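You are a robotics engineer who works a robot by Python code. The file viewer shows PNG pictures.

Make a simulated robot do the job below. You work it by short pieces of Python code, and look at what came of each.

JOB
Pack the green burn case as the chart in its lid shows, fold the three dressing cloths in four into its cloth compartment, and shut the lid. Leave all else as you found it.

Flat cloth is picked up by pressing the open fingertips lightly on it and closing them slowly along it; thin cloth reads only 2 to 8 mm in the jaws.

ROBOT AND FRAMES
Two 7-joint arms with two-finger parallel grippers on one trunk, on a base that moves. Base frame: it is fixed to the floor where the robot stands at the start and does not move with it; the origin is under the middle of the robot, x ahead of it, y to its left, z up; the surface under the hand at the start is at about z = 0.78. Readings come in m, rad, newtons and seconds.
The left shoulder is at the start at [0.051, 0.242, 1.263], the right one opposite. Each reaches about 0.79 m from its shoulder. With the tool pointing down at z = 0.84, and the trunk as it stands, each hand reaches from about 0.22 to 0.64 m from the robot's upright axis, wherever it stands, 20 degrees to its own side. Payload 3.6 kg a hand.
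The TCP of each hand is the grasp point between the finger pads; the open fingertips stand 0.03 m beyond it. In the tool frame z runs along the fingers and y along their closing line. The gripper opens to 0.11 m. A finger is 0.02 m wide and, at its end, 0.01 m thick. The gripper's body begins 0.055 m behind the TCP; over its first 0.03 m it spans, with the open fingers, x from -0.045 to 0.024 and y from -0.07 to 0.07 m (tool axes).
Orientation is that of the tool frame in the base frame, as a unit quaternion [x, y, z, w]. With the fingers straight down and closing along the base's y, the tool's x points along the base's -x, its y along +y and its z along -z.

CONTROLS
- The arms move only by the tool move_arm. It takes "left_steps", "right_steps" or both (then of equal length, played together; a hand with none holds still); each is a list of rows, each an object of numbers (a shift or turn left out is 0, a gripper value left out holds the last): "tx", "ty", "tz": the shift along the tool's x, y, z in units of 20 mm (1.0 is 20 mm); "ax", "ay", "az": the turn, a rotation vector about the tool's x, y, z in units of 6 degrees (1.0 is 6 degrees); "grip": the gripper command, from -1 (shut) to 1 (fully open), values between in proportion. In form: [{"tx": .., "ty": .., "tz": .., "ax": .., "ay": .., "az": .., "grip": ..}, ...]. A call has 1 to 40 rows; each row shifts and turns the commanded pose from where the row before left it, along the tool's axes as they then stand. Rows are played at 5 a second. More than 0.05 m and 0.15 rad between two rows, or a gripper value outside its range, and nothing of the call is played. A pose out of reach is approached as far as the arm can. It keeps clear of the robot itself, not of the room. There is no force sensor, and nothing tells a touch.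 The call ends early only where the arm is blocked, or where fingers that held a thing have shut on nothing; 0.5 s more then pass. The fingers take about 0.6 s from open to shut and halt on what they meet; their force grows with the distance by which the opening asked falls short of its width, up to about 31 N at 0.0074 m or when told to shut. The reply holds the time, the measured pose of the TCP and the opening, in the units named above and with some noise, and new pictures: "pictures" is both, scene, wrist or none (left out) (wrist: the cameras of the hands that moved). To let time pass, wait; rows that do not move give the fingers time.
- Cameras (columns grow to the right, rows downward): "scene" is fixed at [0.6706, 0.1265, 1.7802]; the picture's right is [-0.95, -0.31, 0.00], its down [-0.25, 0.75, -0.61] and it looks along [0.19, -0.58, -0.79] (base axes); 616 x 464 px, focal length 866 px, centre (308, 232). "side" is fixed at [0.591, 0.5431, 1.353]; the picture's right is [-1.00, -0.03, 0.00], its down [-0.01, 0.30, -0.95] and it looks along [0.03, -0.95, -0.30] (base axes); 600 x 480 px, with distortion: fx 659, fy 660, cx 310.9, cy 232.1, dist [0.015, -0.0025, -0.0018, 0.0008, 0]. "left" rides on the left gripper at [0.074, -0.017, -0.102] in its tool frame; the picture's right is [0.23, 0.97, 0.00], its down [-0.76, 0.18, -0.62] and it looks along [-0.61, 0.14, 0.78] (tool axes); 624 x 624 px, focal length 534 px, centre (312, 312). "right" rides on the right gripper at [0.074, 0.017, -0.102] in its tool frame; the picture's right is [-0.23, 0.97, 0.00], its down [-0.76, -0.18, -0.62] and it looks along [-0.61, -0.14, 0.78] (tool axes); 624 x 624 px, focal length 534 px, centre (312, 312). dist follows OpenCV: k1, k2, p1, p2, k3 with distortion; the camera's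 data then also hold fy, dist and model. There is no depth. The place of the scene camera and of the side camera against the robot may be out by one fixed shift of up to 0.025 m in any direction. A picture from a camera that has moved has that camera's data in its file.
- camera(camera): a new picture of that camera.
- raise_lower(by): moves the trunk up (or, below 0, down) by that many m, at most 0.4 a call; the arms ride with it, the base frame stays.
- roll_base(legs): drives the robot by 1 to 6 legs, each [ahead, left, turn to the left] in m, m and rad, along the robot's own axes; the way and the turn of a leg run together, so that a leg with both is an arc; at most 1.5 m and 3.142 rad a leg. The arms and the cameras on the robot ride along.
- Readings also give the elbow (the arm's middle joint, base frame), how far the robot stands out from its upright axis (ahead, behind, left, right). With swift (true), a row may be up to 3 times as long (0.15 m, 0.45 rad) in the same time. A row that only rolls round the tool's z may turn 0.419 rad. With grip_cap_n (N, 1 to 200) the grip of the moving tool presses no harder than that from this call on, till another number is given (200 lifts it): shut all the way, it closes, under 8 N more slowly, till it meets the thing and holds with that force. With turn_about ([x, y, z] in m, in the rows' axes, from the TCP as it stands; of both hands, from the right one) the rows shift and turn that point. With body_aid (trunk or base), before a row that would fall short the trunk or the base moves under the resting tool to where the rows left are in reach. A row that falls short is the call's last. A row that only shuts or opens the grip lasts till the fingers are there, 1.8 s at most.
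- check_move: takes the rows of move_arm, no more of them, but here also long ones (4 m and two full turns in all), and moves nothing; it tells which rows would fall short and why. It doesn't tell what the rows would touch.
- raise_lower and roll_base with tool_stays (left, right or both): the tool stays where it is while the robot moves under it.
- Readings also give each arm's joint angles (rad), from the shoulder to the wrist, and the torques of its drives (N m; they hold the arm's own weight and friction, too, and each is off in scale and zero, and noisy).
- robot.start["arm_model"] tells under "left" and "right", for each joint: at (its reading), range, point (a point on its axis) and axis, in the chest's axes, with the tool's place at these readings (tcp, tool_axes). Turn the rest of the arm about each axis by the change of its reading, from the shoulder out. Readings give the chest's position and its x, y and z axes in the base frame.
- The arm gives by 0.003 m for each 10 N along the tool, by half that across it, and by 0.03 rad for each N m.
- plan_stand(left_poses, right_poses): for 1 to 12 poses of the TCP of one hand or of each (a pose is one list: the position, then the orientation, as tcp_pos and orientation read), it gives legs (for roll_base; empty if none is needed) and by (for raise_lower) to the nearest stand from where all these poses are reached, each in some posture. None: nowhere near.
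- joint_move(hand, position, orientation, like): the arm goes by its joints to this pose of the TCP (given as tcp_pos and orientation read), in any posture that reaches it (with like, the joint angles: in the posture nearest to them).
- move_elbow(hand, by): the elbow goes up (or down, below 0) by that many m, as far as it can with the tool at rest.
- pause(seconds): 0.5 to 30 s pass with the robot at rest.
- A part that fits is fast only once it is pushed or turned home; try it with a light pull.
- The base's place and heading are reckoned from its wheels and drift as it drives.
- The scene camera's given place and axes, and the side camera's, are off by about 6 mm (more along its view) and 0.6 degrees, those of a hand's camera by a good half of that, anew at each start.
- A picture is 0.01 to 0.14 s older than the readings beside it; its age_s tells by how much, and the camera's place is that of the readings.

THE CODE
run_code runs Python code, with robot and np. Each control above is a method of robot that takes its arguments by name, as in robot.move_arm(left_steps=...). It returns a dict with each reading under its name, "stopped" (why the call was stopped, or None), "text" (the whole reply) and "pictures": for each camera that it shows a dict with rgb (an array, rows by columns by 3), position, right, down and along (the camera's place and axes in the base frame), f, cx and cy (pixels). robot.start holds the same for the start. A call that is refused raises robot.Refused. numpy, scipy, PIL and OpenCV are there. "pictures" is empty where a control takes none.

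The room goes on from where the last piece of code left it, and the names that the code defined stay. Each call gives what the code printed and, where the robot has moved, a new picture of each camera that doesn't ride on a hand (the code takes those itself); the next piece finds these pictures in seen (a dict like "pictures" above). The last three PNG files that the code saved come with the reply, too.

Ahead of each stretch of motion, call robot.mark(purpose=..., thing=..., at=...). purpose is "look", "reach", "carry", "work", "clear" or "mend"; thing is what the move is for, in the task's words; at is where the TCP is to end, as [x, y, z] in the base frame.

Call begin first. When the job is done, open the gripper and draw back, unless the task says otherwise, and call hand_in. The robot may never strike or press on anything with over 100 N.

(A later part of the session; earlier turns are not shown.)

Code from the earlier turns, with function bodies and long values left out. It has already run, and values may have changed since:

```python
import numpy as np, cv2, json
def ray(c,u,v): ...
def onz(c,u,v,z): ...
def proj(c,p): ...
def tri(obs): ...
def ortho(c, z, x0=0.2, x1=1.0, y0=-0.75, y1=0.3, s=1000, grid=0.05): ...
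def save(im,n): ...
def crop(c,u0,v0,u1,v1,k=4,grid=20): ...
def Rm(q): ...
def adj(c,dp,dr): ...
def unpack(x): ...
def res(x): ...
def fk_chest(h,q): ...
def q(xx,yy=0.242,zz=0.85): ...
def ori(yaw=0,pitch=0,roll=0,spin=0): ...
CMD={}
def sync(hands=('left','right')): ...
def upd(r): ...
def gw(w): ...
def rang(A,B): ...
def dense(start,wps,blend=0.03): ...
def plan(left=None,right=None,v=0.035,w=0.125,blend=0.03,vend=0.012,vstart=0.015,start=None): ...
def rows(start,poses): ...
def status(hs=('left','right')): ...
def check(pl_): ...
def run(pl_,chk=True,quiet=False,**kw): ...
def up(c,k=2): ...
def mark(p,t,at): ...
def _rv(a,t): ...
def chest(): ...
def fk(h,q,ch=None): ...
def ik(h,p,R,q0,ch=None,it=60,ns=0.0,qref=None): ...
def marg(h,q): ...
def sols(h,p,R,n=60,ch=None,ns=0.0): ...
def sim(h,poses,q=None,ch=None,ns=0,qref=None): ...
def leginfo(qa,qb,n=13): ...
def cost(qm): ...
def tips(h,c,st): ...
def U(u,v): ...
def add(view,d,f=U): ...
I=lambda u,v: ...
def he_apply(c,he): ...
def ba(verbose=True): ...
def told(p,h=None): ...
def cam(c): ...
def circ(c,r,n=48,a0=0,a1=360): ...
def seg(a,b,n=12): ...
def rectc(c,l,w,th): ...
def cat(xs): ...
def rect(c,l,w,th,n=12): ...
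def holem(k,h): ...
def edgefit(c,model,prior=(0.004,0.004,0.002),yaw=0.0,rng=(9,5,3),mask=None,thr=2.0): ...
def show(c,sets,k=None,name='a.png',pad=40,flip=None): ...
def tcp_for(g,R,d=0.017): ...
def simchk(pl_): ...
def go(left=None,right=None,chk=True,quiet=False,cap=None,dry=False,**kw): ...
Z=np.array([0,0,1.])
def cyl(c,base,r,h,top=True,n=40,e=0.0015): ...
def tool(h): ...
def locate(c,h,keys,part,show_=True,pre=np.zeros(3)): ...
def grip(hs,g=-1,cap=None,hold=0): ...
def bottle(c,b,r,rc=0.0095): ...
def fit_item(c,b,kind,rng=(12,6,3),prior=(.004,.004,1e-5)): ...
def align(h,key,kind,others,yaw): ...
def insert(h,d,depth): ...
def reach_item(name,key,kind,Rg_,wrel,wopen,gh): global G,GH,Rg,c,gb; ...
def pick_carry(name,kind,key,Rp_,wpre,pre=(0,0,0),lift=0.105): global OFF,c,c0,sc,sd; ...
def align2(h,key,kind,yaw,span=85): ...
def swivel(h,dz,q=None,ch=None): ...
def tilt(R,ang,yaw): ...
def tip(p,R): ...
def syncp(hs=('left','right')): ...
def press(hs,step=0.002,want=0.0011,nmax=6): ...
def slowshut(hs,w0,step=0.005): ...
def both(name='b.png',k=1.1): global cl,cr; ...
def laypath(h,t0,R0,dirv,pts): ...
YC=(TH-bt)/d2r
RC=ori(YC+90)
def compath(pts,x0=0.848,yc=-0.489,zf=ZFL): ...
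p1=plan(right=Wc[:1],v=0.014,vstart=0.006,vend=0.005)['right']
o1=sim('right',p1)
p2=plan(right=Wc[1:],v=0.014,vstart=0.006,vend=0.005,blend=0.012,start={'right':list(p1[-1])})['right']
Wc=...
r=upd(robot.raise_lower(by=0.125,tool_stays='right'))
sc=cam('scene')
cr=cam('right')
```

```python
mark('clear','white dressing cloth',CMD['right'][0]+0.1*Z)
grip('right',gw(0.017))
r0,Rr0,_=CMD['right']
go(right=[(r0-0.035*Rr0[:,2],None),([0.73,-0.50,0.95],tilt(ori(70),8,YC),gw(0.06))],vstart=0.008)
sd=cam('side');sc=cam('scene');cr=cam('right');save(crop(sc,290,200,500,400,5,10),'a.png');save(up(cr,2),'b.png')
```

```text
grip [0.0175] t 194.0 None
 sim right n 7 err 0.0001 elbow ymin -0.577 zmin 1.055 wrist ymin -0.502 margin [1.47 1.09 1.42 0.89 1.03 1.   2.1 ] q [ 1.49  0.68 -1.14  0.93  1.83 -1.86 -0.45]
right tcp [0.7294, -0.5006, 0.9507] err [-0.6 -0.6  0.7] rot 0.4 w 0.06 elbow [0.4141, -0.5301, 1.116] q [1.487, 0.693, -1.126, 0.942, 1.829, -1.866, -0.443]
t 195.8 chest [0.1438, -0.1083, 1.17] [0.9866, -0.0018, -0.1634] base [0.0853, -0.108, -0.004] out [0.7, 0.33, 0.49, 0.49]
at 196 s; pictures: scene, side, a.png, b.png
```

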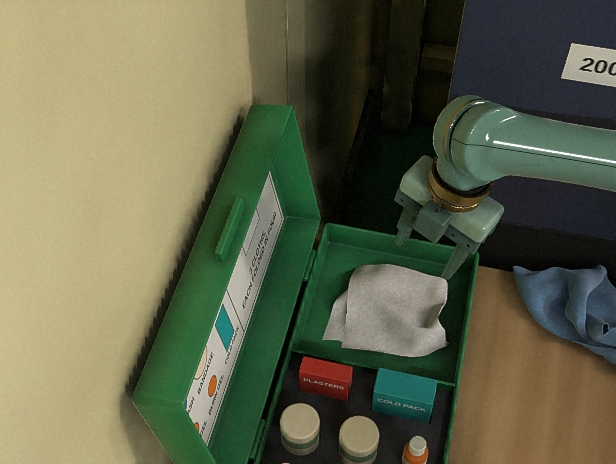

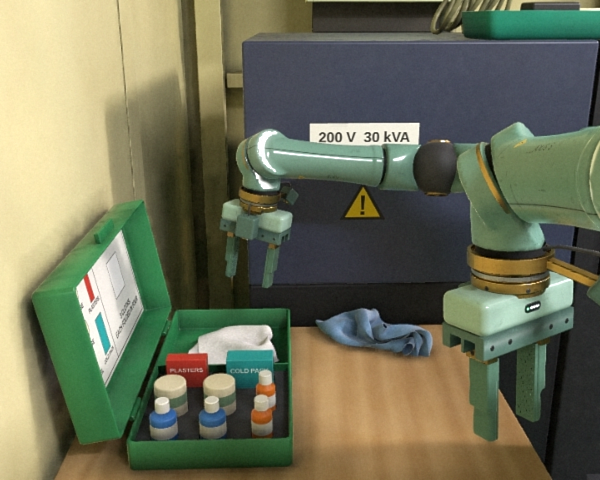

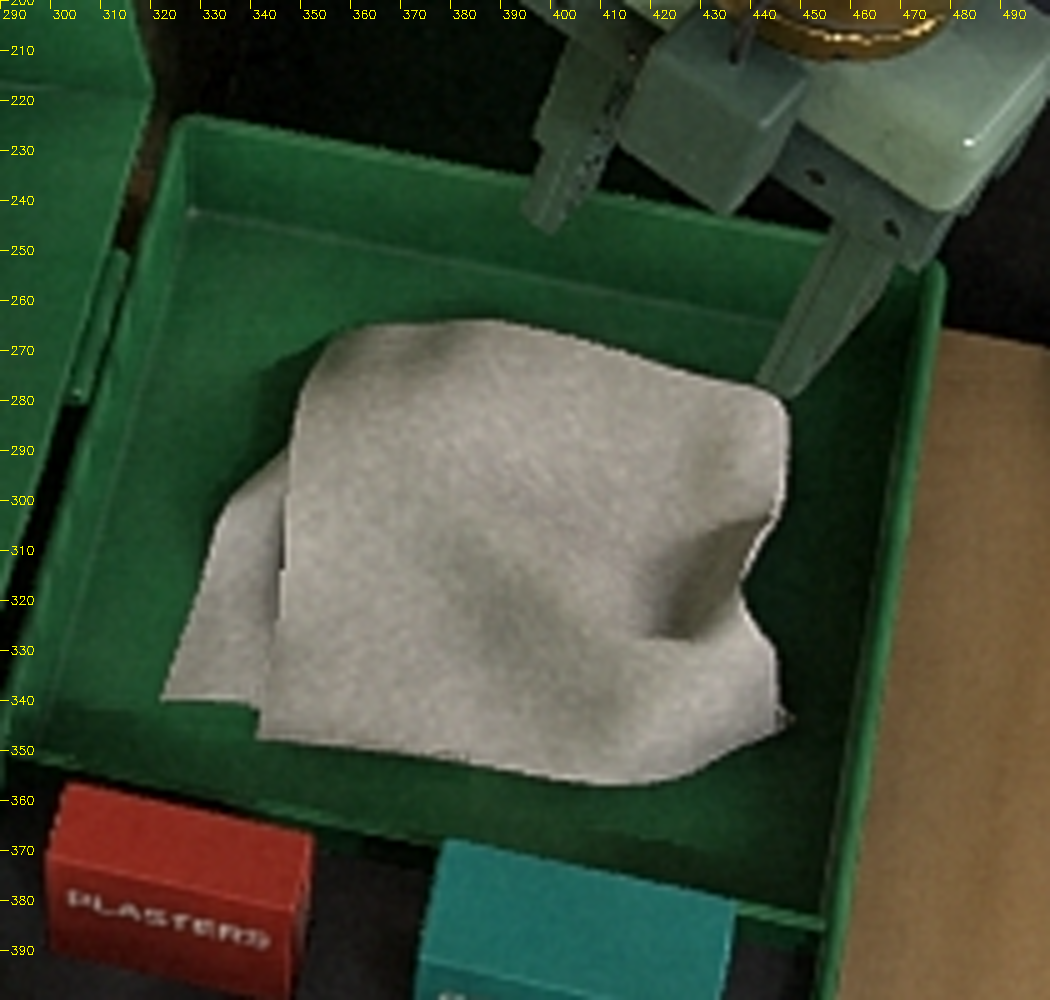

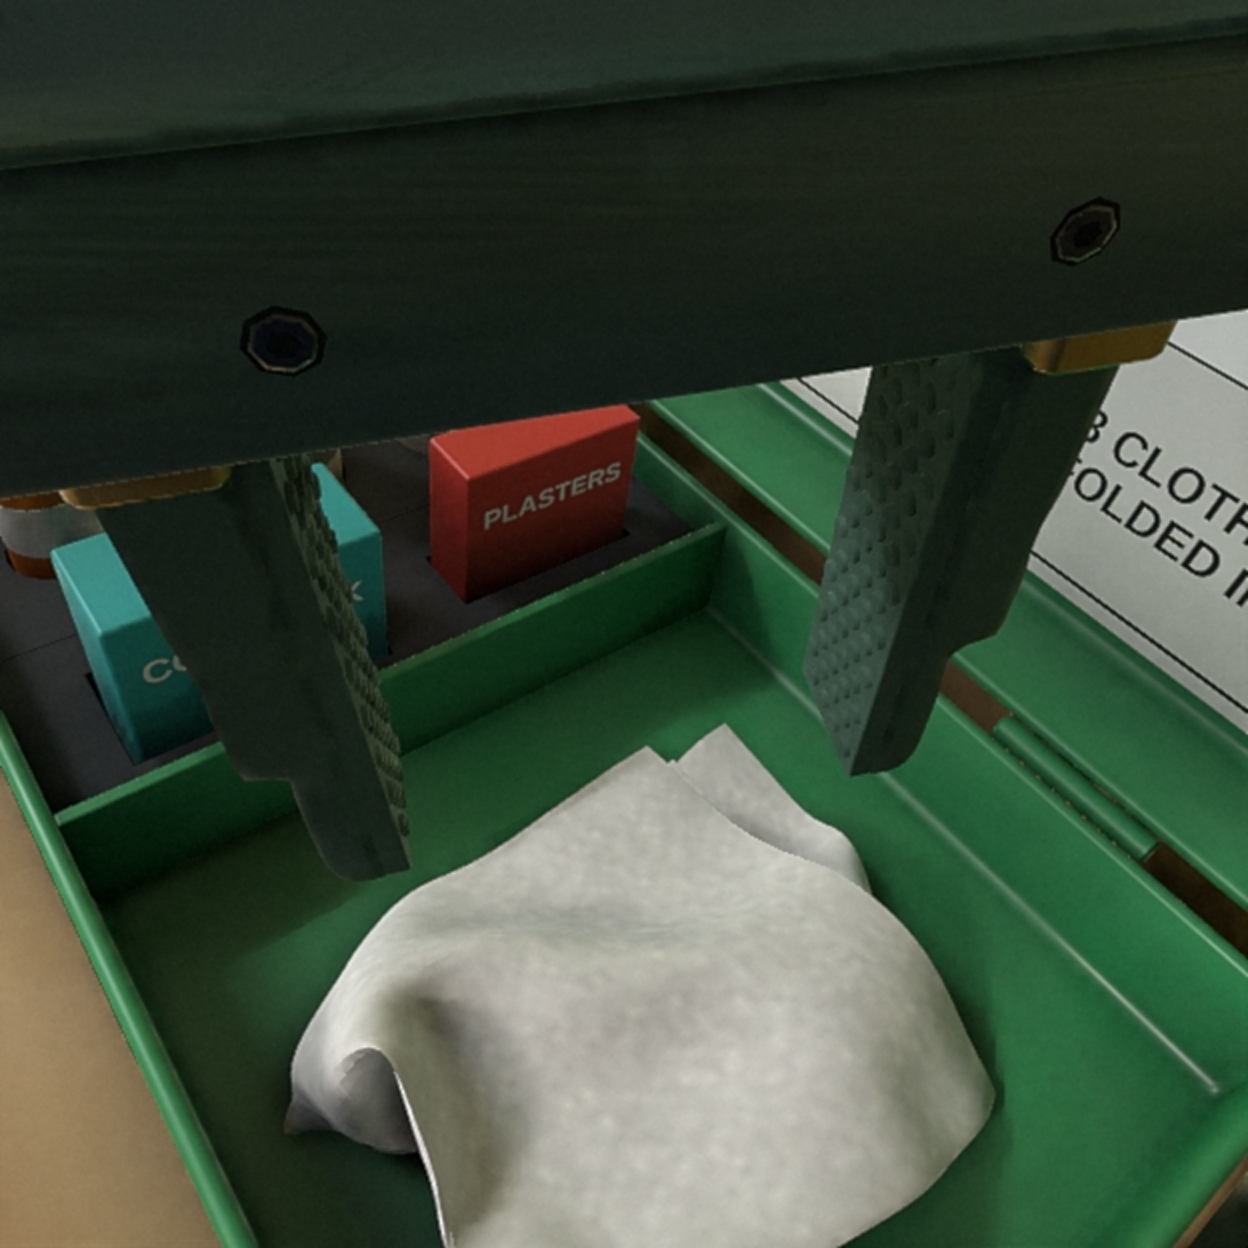

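```python
dWr=told([0,0,0])-told([0,0,0],'right')
def toR(c): return adj(c,-dWr,np.zeros(3))
scR,sdR=toR(sc),toR(sd)
print(tri([(cr,*U(290,1133)),(scR,448.5,343.5)]),tri([(cr,*U(725,724)),(scR,322.5,339.5)]),tri([(cr,*U(648,746)),(scR,341.5,347.5)]))
for uv in[(395,1072),(420,1150),(445,1240)]:
    print([(z,onz(cr,*U(*uv),z).round(3),proj(scR,onz(cr,*U(*uv),z)).round(0),proj(sdR,onz(cr,*U(*uv),z)).round(0)) for z in(0.80,0.81,0.82)])
save(np.hstack([ortho(scR,0.795,0.65,0.89,-0.61,-0.37,2800,0.02),ortho(cr,0.795,0.65,0.89,-0.61,-0.37,2800,0.02)]),'a.png');save(crop(sd,175,305,295,375,10,10),'b.png')
```

```text
(array([ 0.6824, -0.4722,  0.7806]), [0.0003, 0.0003]) (array([ 0.8433, -0.4258,  0.7817]), [0.0004, 0.0004]) (array([ 0.8158, -0.4216,  0.7824]), [0.0001, 0.0001])
[(0.8, array([ 0.706, -0.479,  0.8  ]), array([434., 327.]), array([267., 350.])), (0.81, array([ 0.704, -0.483,  0.81 ]), array([437., 321.]), array([268., 343.])), (0.82, array([ 0.703, -0.486,  0.82 ]), array([439., 315.]), array([268., 337.]))]
[(0.8, array([ 0.703, -0.496,  0.8  ]), array([439., 317.]), array([269., 345.])), (0.81, array([ 0.702, -0.499,  0.81 ]), array([441., 311.]), array([270., 339.])), (0.82, array([ 0.701, -0.502,  0.82 ]), array([444., 306.]), array([270., 333.]))]
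[(0.8, array([ 0.7  , -0.514,  0.8  ]), array([444., 307.]), array([272., 340.])), (0.81, array([ 0.699, -0.517,  0.81 ]), array([446., 302.]), array([272., 335.])), (0.82, array([ 0.698, -0.519,  0.82 ]), array([449., 296.]), array([273., 329.]))]
at 196 s; pictures: a.png, b.png
```

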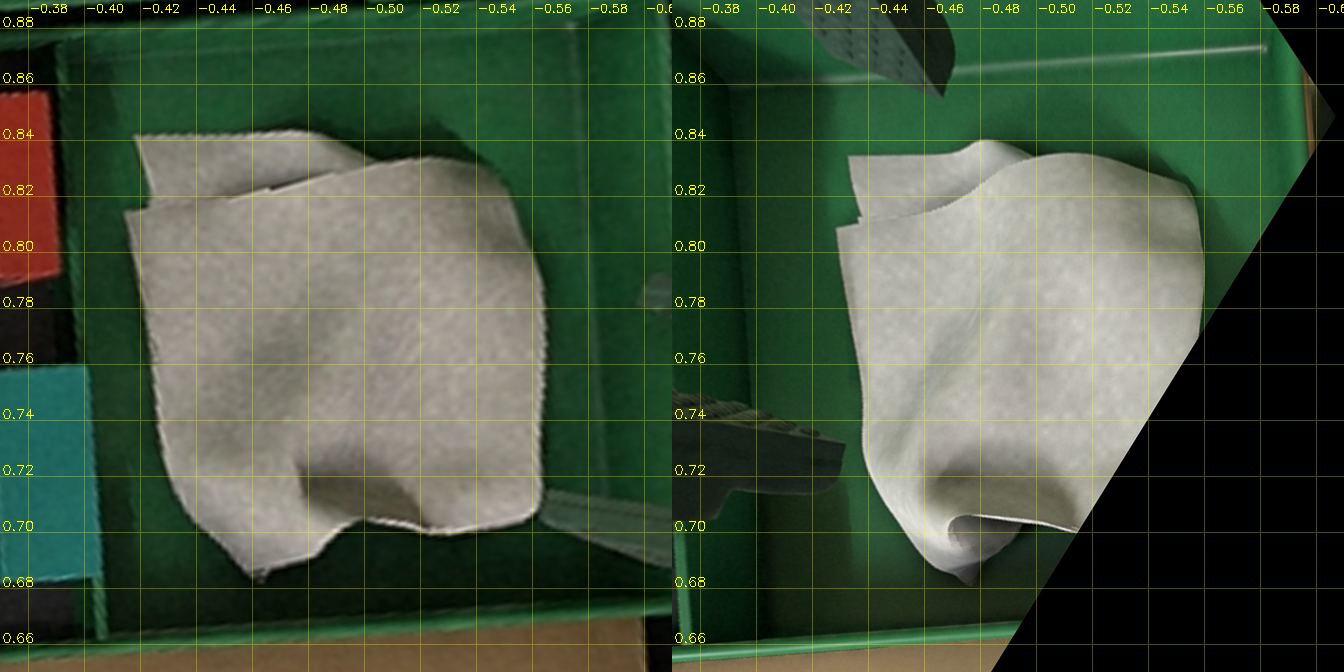

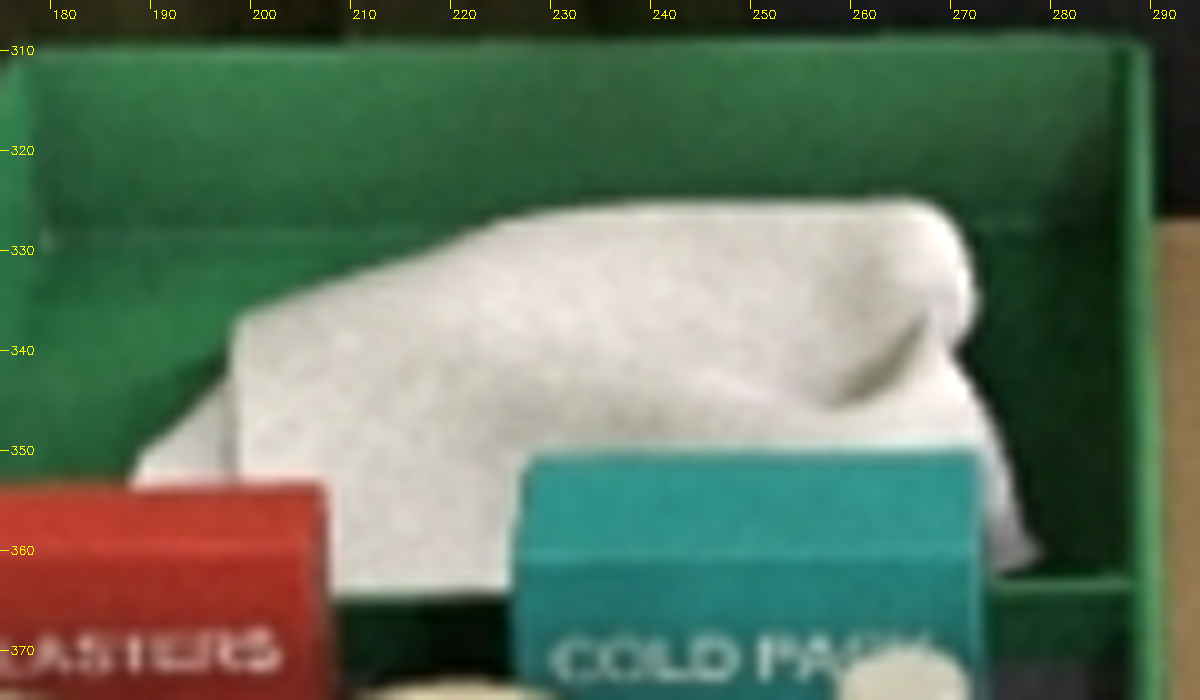

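```python
syncp(['right'])
Rq=tilt(RC,6,YC);tq=np.array([0.706,-0.494,0.783])
mark('mend','white dressing cloth',tip(tq,Rq))
go(right=[(tip(tq,Rq)-0.06*Rq[:,2],Rq,gw(0.034)),(tip(tq+0.008*Z,Rq),Rq),(tip(tq+0.001*Z,Rq),Rq)],v=[0.025,0.015,0.004],vend=0.004,blend=0.01)
press(['right'],nmax=4)
cr=cam('right');a=up(cr,1.2)
slowshut(['right'],0.034);cr=cam('right');save(np.hstack([a,up(cr,1.2)]),'b.png')
```

```text
sim right n 9 err 0.0001 elbow ymin -0.542 zmin 1.054 wrist ymin -0.502 margin [1.51 1.06 1.44 0.87 1.05 1.01 2.01] q [ 1.24  0.66 -1.13  0.91  1.65 -1.58 -0.99]
right tcp [0.7032, -0.4939, 0.8152] err [0.3 0.3 1.4] rot 0.1 w 0.0342 elbow [0.4001, -0.5231, 1.0561] q [1.255, 0.668, -1.152, 0.915, 1.665, -1.576, -0.983]
t 197.9 chest [0.1437, -0.1082, 1.1697] [0.9865, -0.0019, -0.1636] base [0.0853, -0.108, -0.004] out [0.67, 0.33, 0.49, 0.49]
  z {'right': (0.8152, np.float64(1.4), 15.64)}
shut [0.0053] None 204.8
at 205 s; pictures: scene, side, b.png
```

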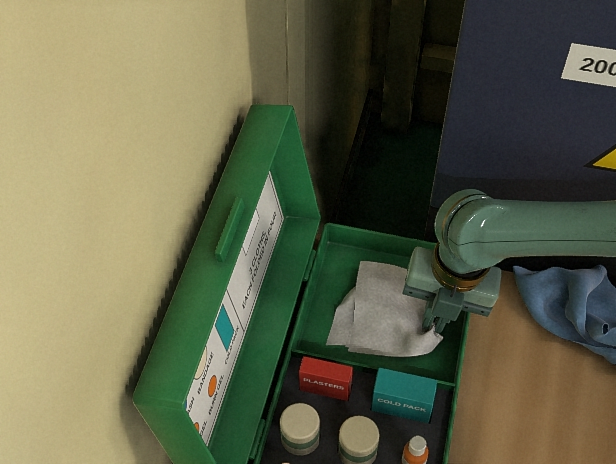

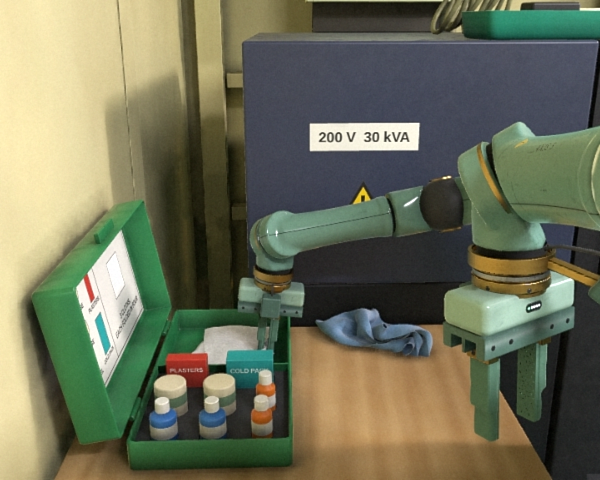

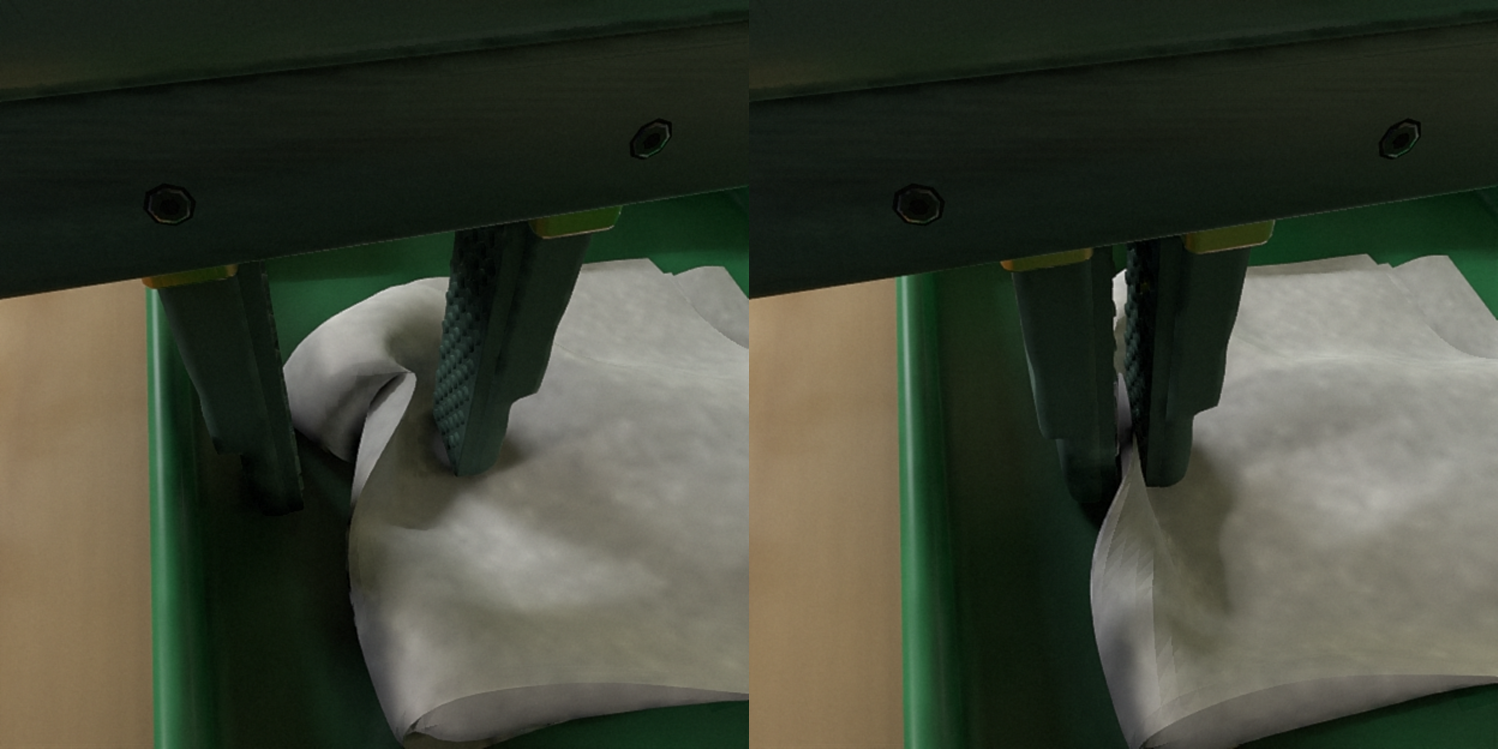

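```python
import inspect
status()
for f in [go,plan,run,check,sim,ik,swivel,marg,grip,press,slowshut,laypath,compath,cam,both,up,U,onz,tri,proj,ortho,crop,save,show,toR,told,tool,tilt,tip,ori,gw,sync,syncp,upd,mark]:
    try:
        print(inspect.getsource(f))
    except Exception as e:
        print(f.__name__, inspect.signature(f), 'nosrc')
```

```text
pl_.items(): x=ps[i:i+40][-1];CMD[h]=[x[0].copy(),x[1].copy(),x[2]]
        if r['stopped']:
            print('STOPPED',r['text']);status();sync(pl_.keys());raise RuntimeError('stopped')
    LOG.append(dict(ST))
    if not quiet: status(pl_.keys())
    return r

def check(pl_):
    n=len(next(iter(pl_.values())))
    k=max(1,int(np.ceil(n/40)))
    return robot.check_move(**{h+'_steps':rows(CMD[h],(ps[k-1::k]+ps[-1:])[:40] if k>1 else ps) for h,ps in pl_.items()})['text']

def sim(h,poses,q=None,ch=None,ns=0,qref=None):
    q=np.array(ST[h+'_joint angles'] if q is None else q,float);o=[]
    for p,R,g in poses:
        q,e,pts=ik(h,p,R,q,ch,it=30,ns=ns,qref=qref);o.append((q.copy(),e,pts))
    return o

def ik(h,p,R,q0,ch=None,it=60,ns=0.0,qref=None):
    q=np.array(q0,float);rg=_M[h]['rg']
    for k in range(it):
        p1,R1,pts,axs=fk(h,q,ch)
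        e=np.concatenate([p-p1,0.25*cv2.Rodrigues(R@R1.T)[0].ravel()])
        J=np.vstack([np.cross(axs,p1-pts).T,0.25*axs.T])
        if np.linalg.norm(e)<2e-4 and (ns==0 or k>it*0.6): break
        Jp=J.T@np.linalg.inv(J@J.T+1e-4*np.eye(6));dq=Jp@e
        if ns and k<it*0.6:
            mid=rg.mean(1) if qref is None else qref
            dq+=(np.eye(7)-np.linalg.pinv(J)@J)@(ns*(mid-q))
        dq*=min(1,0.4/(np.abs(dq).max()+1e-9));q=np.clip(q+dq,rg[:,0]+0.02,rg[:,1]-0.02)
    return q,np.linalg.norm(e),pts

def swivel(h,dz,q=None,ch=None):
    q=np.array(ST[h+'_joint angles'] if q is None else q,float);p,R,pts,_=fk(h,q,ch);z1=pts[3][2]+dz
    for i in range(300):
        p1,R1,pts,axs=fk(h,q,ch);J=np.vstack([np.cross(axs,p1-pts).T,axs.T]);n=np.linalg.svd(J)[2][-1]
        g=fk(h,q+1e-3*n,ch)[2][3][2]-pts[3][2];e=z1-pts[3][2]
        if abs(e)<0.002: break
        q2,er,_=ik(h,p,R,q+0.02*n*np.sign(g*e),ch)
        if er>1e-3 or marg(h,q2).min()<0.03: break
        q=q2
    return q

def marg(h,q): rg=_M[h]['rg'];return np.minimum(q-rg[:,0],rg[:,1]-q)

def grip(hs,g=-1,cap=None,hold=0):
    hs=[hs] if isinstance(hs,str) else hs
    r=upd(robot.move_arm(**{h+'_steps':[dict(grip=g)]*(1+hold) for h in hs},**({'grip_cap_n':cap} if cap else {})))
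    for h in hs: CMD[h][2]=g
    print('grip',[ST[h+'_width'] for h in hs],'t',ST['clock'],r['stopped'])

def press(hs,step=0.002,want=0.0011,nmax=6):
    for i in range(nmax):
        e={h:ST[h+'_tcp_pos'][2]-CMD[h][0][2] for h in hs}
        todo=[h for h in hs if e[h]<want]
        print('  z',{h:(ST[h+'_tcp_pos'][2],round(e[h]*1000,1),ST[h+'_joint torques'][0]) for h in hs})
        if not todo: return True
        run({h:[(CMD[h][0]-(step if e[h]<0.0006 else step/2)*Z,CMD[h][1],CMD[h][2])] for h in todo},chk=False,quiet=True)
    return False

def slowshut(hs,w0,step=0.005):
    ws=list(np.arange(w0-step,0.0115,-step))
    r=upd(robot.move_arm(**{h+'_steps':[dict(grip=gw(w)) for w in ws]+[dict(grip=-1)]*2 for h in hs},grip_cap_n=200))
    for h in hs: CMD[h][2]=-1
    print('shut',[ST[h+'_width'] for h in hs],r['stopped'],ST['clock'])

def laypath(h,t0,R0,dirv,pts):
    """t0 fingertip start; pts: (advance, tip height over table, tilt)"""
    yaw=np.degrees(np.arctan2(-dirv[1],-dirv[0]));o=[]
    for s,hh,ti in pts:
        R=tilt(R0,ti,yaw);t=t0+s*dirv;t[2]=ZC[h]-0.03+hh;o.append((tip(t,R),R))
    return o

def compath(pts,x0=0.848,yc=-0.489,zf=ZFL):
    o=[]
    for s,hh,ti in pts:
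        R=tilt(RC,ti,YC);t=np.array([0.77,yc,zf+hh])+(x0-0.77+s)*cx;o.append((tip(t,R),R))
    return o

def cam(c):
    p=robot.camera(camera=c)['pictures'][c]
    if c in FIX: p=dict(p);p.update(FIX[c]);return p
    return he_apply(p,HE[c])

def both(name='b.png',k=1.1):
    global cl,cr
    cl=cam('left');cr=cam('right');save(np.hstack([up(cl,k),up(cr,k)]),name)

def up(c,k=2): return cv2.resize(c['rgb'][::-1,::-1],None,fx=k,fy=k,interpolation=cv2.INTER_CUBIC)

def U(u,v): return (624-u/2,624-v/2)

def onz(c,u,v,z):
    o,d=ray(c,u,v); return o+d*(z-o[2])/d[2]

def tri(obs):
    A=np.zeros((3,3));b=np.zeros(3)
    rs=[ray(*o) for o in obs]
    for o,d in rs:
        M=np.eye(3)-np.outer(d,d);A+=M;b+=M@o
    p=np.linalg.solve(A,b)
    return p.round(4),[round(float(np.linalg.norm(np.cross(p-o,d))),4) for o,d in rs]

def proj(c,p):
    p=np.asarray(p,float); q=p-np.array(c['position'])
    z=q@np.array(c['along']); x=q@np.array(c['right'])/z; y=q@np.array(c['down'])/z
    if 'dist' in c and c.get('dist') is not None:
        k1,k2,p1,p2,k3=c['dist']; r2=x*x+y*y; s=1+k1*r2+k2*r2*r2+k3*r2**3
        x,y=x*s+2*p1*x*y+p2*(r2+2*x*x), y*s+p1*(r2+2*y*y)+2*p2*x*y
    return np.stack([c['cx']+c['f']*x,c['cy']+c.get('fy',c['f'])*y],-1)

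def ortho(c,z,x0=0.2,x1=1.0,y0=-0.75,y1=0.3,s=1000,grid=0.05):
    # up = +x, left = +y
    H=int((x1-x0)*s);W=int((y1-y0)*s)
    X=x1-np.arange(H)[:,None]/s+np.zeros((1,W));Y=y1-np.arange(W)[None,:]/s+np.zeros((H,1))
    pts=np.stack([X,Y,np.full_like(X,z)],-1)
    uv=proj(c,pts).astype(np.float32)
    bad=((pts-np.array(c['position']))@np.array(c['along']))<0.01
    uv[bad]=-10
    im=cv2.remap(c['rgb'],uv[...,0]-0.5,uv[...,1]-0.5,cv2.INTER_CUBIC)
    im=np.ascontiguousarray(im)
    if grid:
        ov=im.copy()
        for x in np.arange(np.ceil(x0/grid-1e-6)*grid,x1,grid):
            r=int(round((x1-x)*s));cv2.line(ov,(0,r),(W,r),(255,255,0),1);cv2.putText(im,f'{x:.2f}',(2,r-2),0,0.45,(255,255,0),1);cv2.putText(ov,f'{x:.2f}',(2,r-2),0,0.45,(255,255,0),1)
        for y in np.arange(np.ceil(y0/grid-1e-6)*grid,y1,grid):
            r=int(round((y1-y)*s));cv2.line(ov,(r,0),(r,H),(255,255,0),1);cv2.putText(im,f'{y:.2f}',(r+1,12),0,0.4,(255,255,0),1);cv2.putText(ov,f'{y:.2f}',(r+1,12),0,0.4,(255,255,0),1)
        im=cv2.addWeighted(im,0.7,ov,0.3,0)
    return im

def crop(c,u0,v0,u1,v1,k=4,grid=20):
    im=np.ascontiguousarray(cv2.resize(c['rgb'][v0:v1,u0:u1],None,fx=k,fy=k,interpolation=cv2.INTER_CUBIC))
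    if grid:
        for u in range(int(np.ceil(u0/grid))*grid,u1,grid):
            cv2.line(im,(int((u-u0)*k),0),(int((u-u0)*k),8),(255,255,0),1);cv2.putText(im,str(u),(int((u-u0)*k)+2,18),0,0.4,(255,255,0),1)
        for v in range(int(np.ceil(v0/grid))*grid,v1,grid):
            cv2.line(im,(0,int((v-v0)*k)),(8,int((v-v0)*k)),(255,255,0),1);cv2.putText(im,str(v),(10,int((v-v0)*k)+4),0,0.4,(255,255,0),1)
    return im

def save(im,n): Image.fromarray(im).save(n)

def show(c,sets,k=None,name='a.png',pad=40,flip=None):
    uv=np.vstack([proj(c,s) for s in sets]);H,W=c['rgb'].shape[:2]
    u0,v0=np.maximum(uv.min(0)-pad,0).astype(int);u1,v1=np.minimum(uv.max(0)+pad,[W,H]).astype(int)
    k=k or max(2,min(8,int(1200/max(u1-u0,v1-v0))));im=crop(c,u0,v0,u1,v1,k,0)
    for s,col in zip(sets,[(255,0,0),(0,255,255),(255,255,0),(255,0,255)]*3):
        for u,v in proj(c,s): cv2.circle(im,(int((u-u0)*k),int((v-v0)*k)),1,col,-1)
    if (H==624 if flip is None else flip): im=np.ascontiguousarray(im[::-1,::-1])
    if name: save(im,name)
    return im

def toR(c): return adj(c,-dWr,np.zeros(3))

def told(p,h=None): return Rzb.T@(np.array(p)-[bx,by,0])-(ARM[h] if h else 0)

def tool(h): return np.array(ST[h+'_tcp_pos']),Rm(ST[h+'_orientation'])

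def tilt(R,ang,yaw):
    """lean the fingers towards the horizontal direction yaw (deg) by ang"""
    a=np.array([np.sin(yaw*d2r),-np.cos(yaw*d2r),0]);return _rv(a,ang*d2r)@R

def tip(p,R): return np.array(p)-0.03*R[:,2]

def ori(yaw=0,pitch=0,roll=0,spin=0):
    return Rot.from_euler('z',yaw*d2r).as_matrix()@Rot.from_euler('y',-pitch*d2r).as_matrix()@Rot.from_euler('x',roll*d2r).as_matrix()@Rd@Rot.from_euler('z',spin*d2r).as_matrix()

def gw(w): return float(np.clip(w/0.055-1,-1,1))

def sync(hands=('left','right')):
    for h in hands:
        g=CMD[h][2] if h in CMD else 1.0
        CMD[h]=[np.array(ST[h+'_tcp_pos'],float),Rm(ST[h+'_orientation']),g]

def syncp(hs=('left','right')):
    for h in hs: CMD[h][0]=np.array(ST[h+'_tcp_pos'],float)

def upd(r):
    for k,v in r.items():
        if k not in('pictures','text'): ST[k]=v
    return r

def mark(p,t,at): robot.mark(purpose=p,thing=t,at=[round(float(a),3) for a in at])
at 205 s; pictures: none, as the robot has not moved
```

```python
status()
sc=cam('scene');sd=cam('side')
save(np.hstack([cv2.resize(sc['rgb'],None,fx=1.5,fy=1.5,interpolation=cv2.INTER_CUBIC)[:696],cv2.resize(sd['rgb'],None,fx=1.45,fy=1.45,interpolation=cv2.INTER_CUBIC)[:696]]),'a.png')
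both('b.png')
save(ortho(sc,0.785,0.25,1.0,-0.7,0.15,s=1200),'c.png')
```

```text
left tcp [0.4416, 0.0497, 1.0439] err [-0.8  0.   0.7] rot 0.2 w 0.0441 elbow [0.3891, 0.313, 1.289] q [2.272, 0.702, -1.908, 2.257, 2.463, -1.705, 0.998]
right tcp [0.7033, -0.4941, 0.8146] err [0.4 0.1 0.8] rot 0.3 w 0.0053 elbow [0.3989, -0.523, 1.0561] q [1.251, 0.67, -1.152, 0.918, 1.662, -1.571, -0.986]
t 204.8 chest [0.1435, -0.1082, 1.1696] [0.9866, -0.0018, -0.1634] base [0.0853, -0.108, -0.004] out [0.67, 0.33, 0.49, 0.49]
at 205 s; pictures: a.png, b.png, c.png
```

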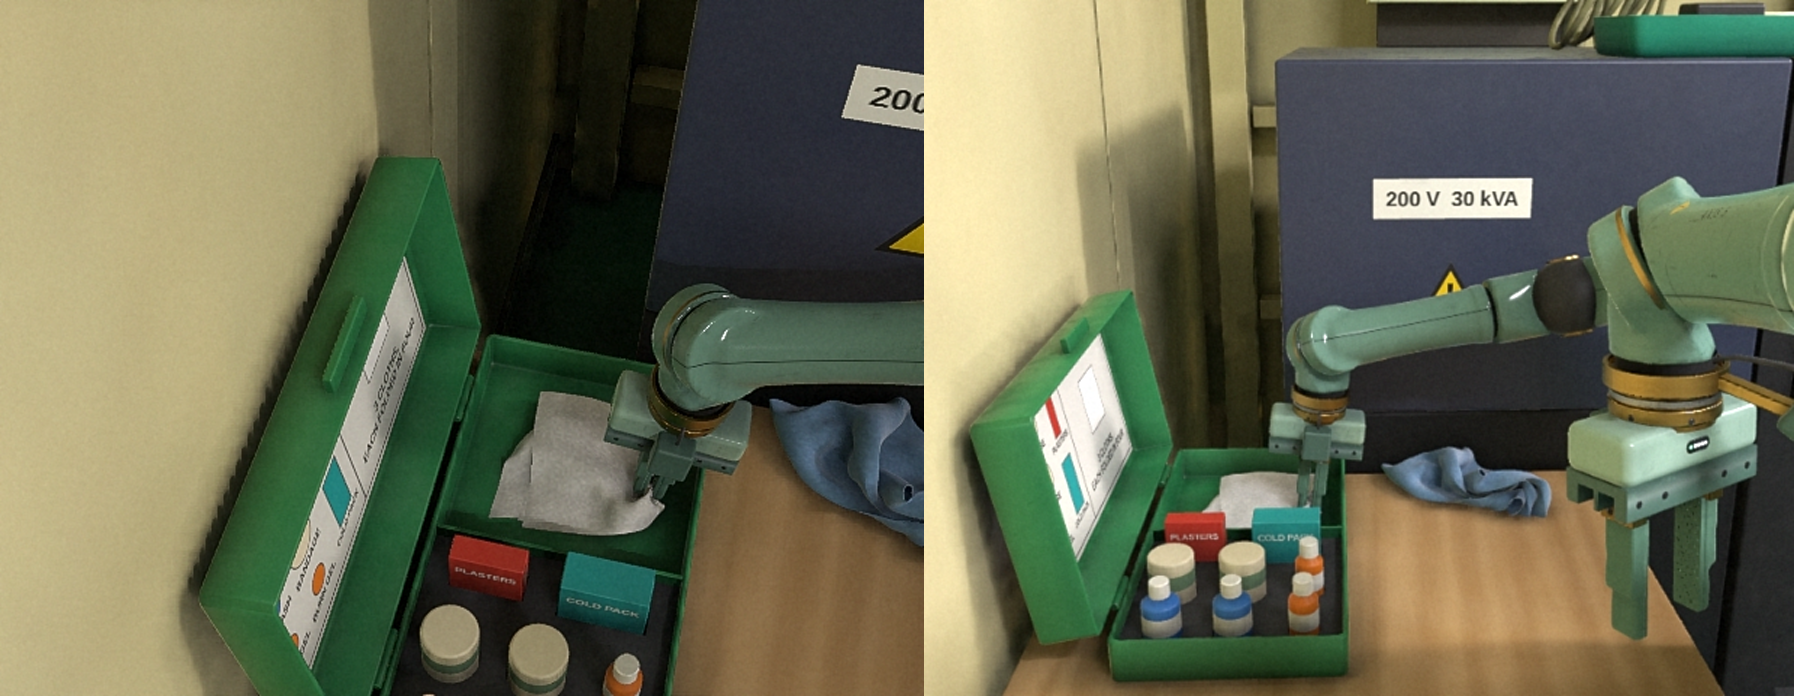

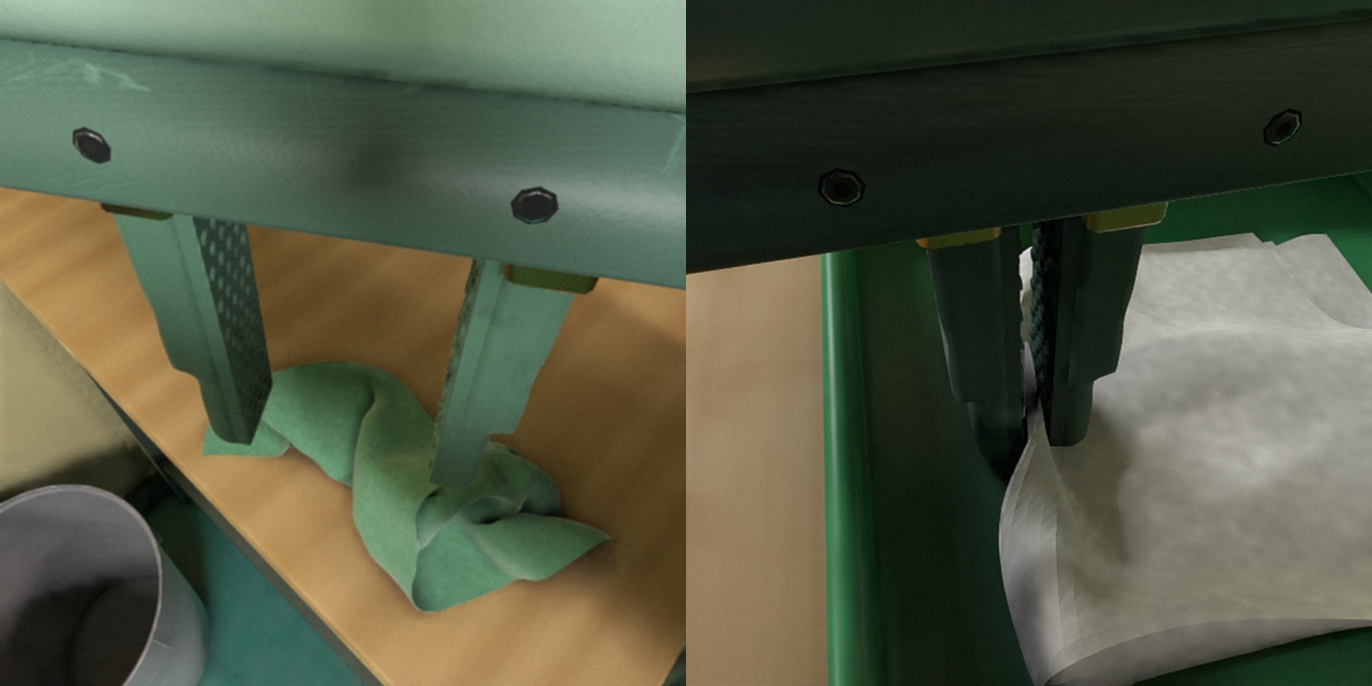

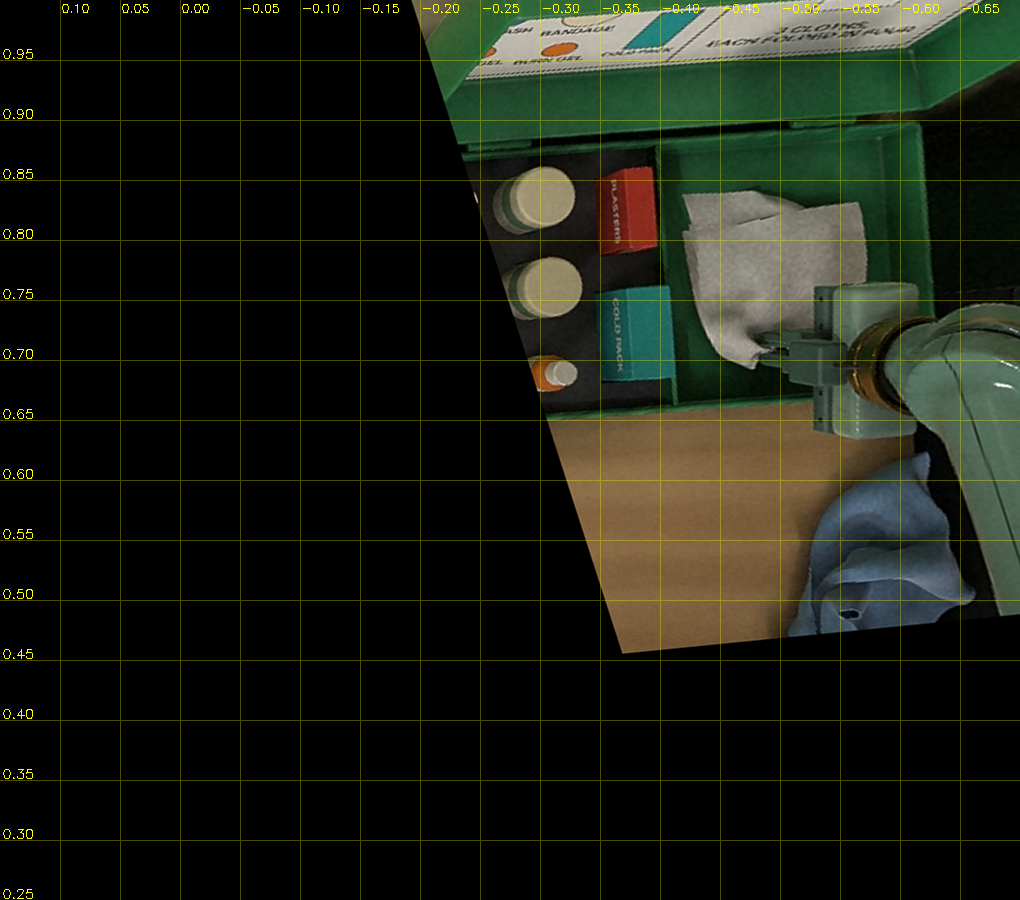

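```python
save(crop(sc,310,240,480,380,k=7),'a.png')
save(up(cr,2),'b.png')
save(crop(sd,170,290,310,390,k=8),'c.png')
```

```text
at 205 s; pictures: a.png, b.png, c.png
```

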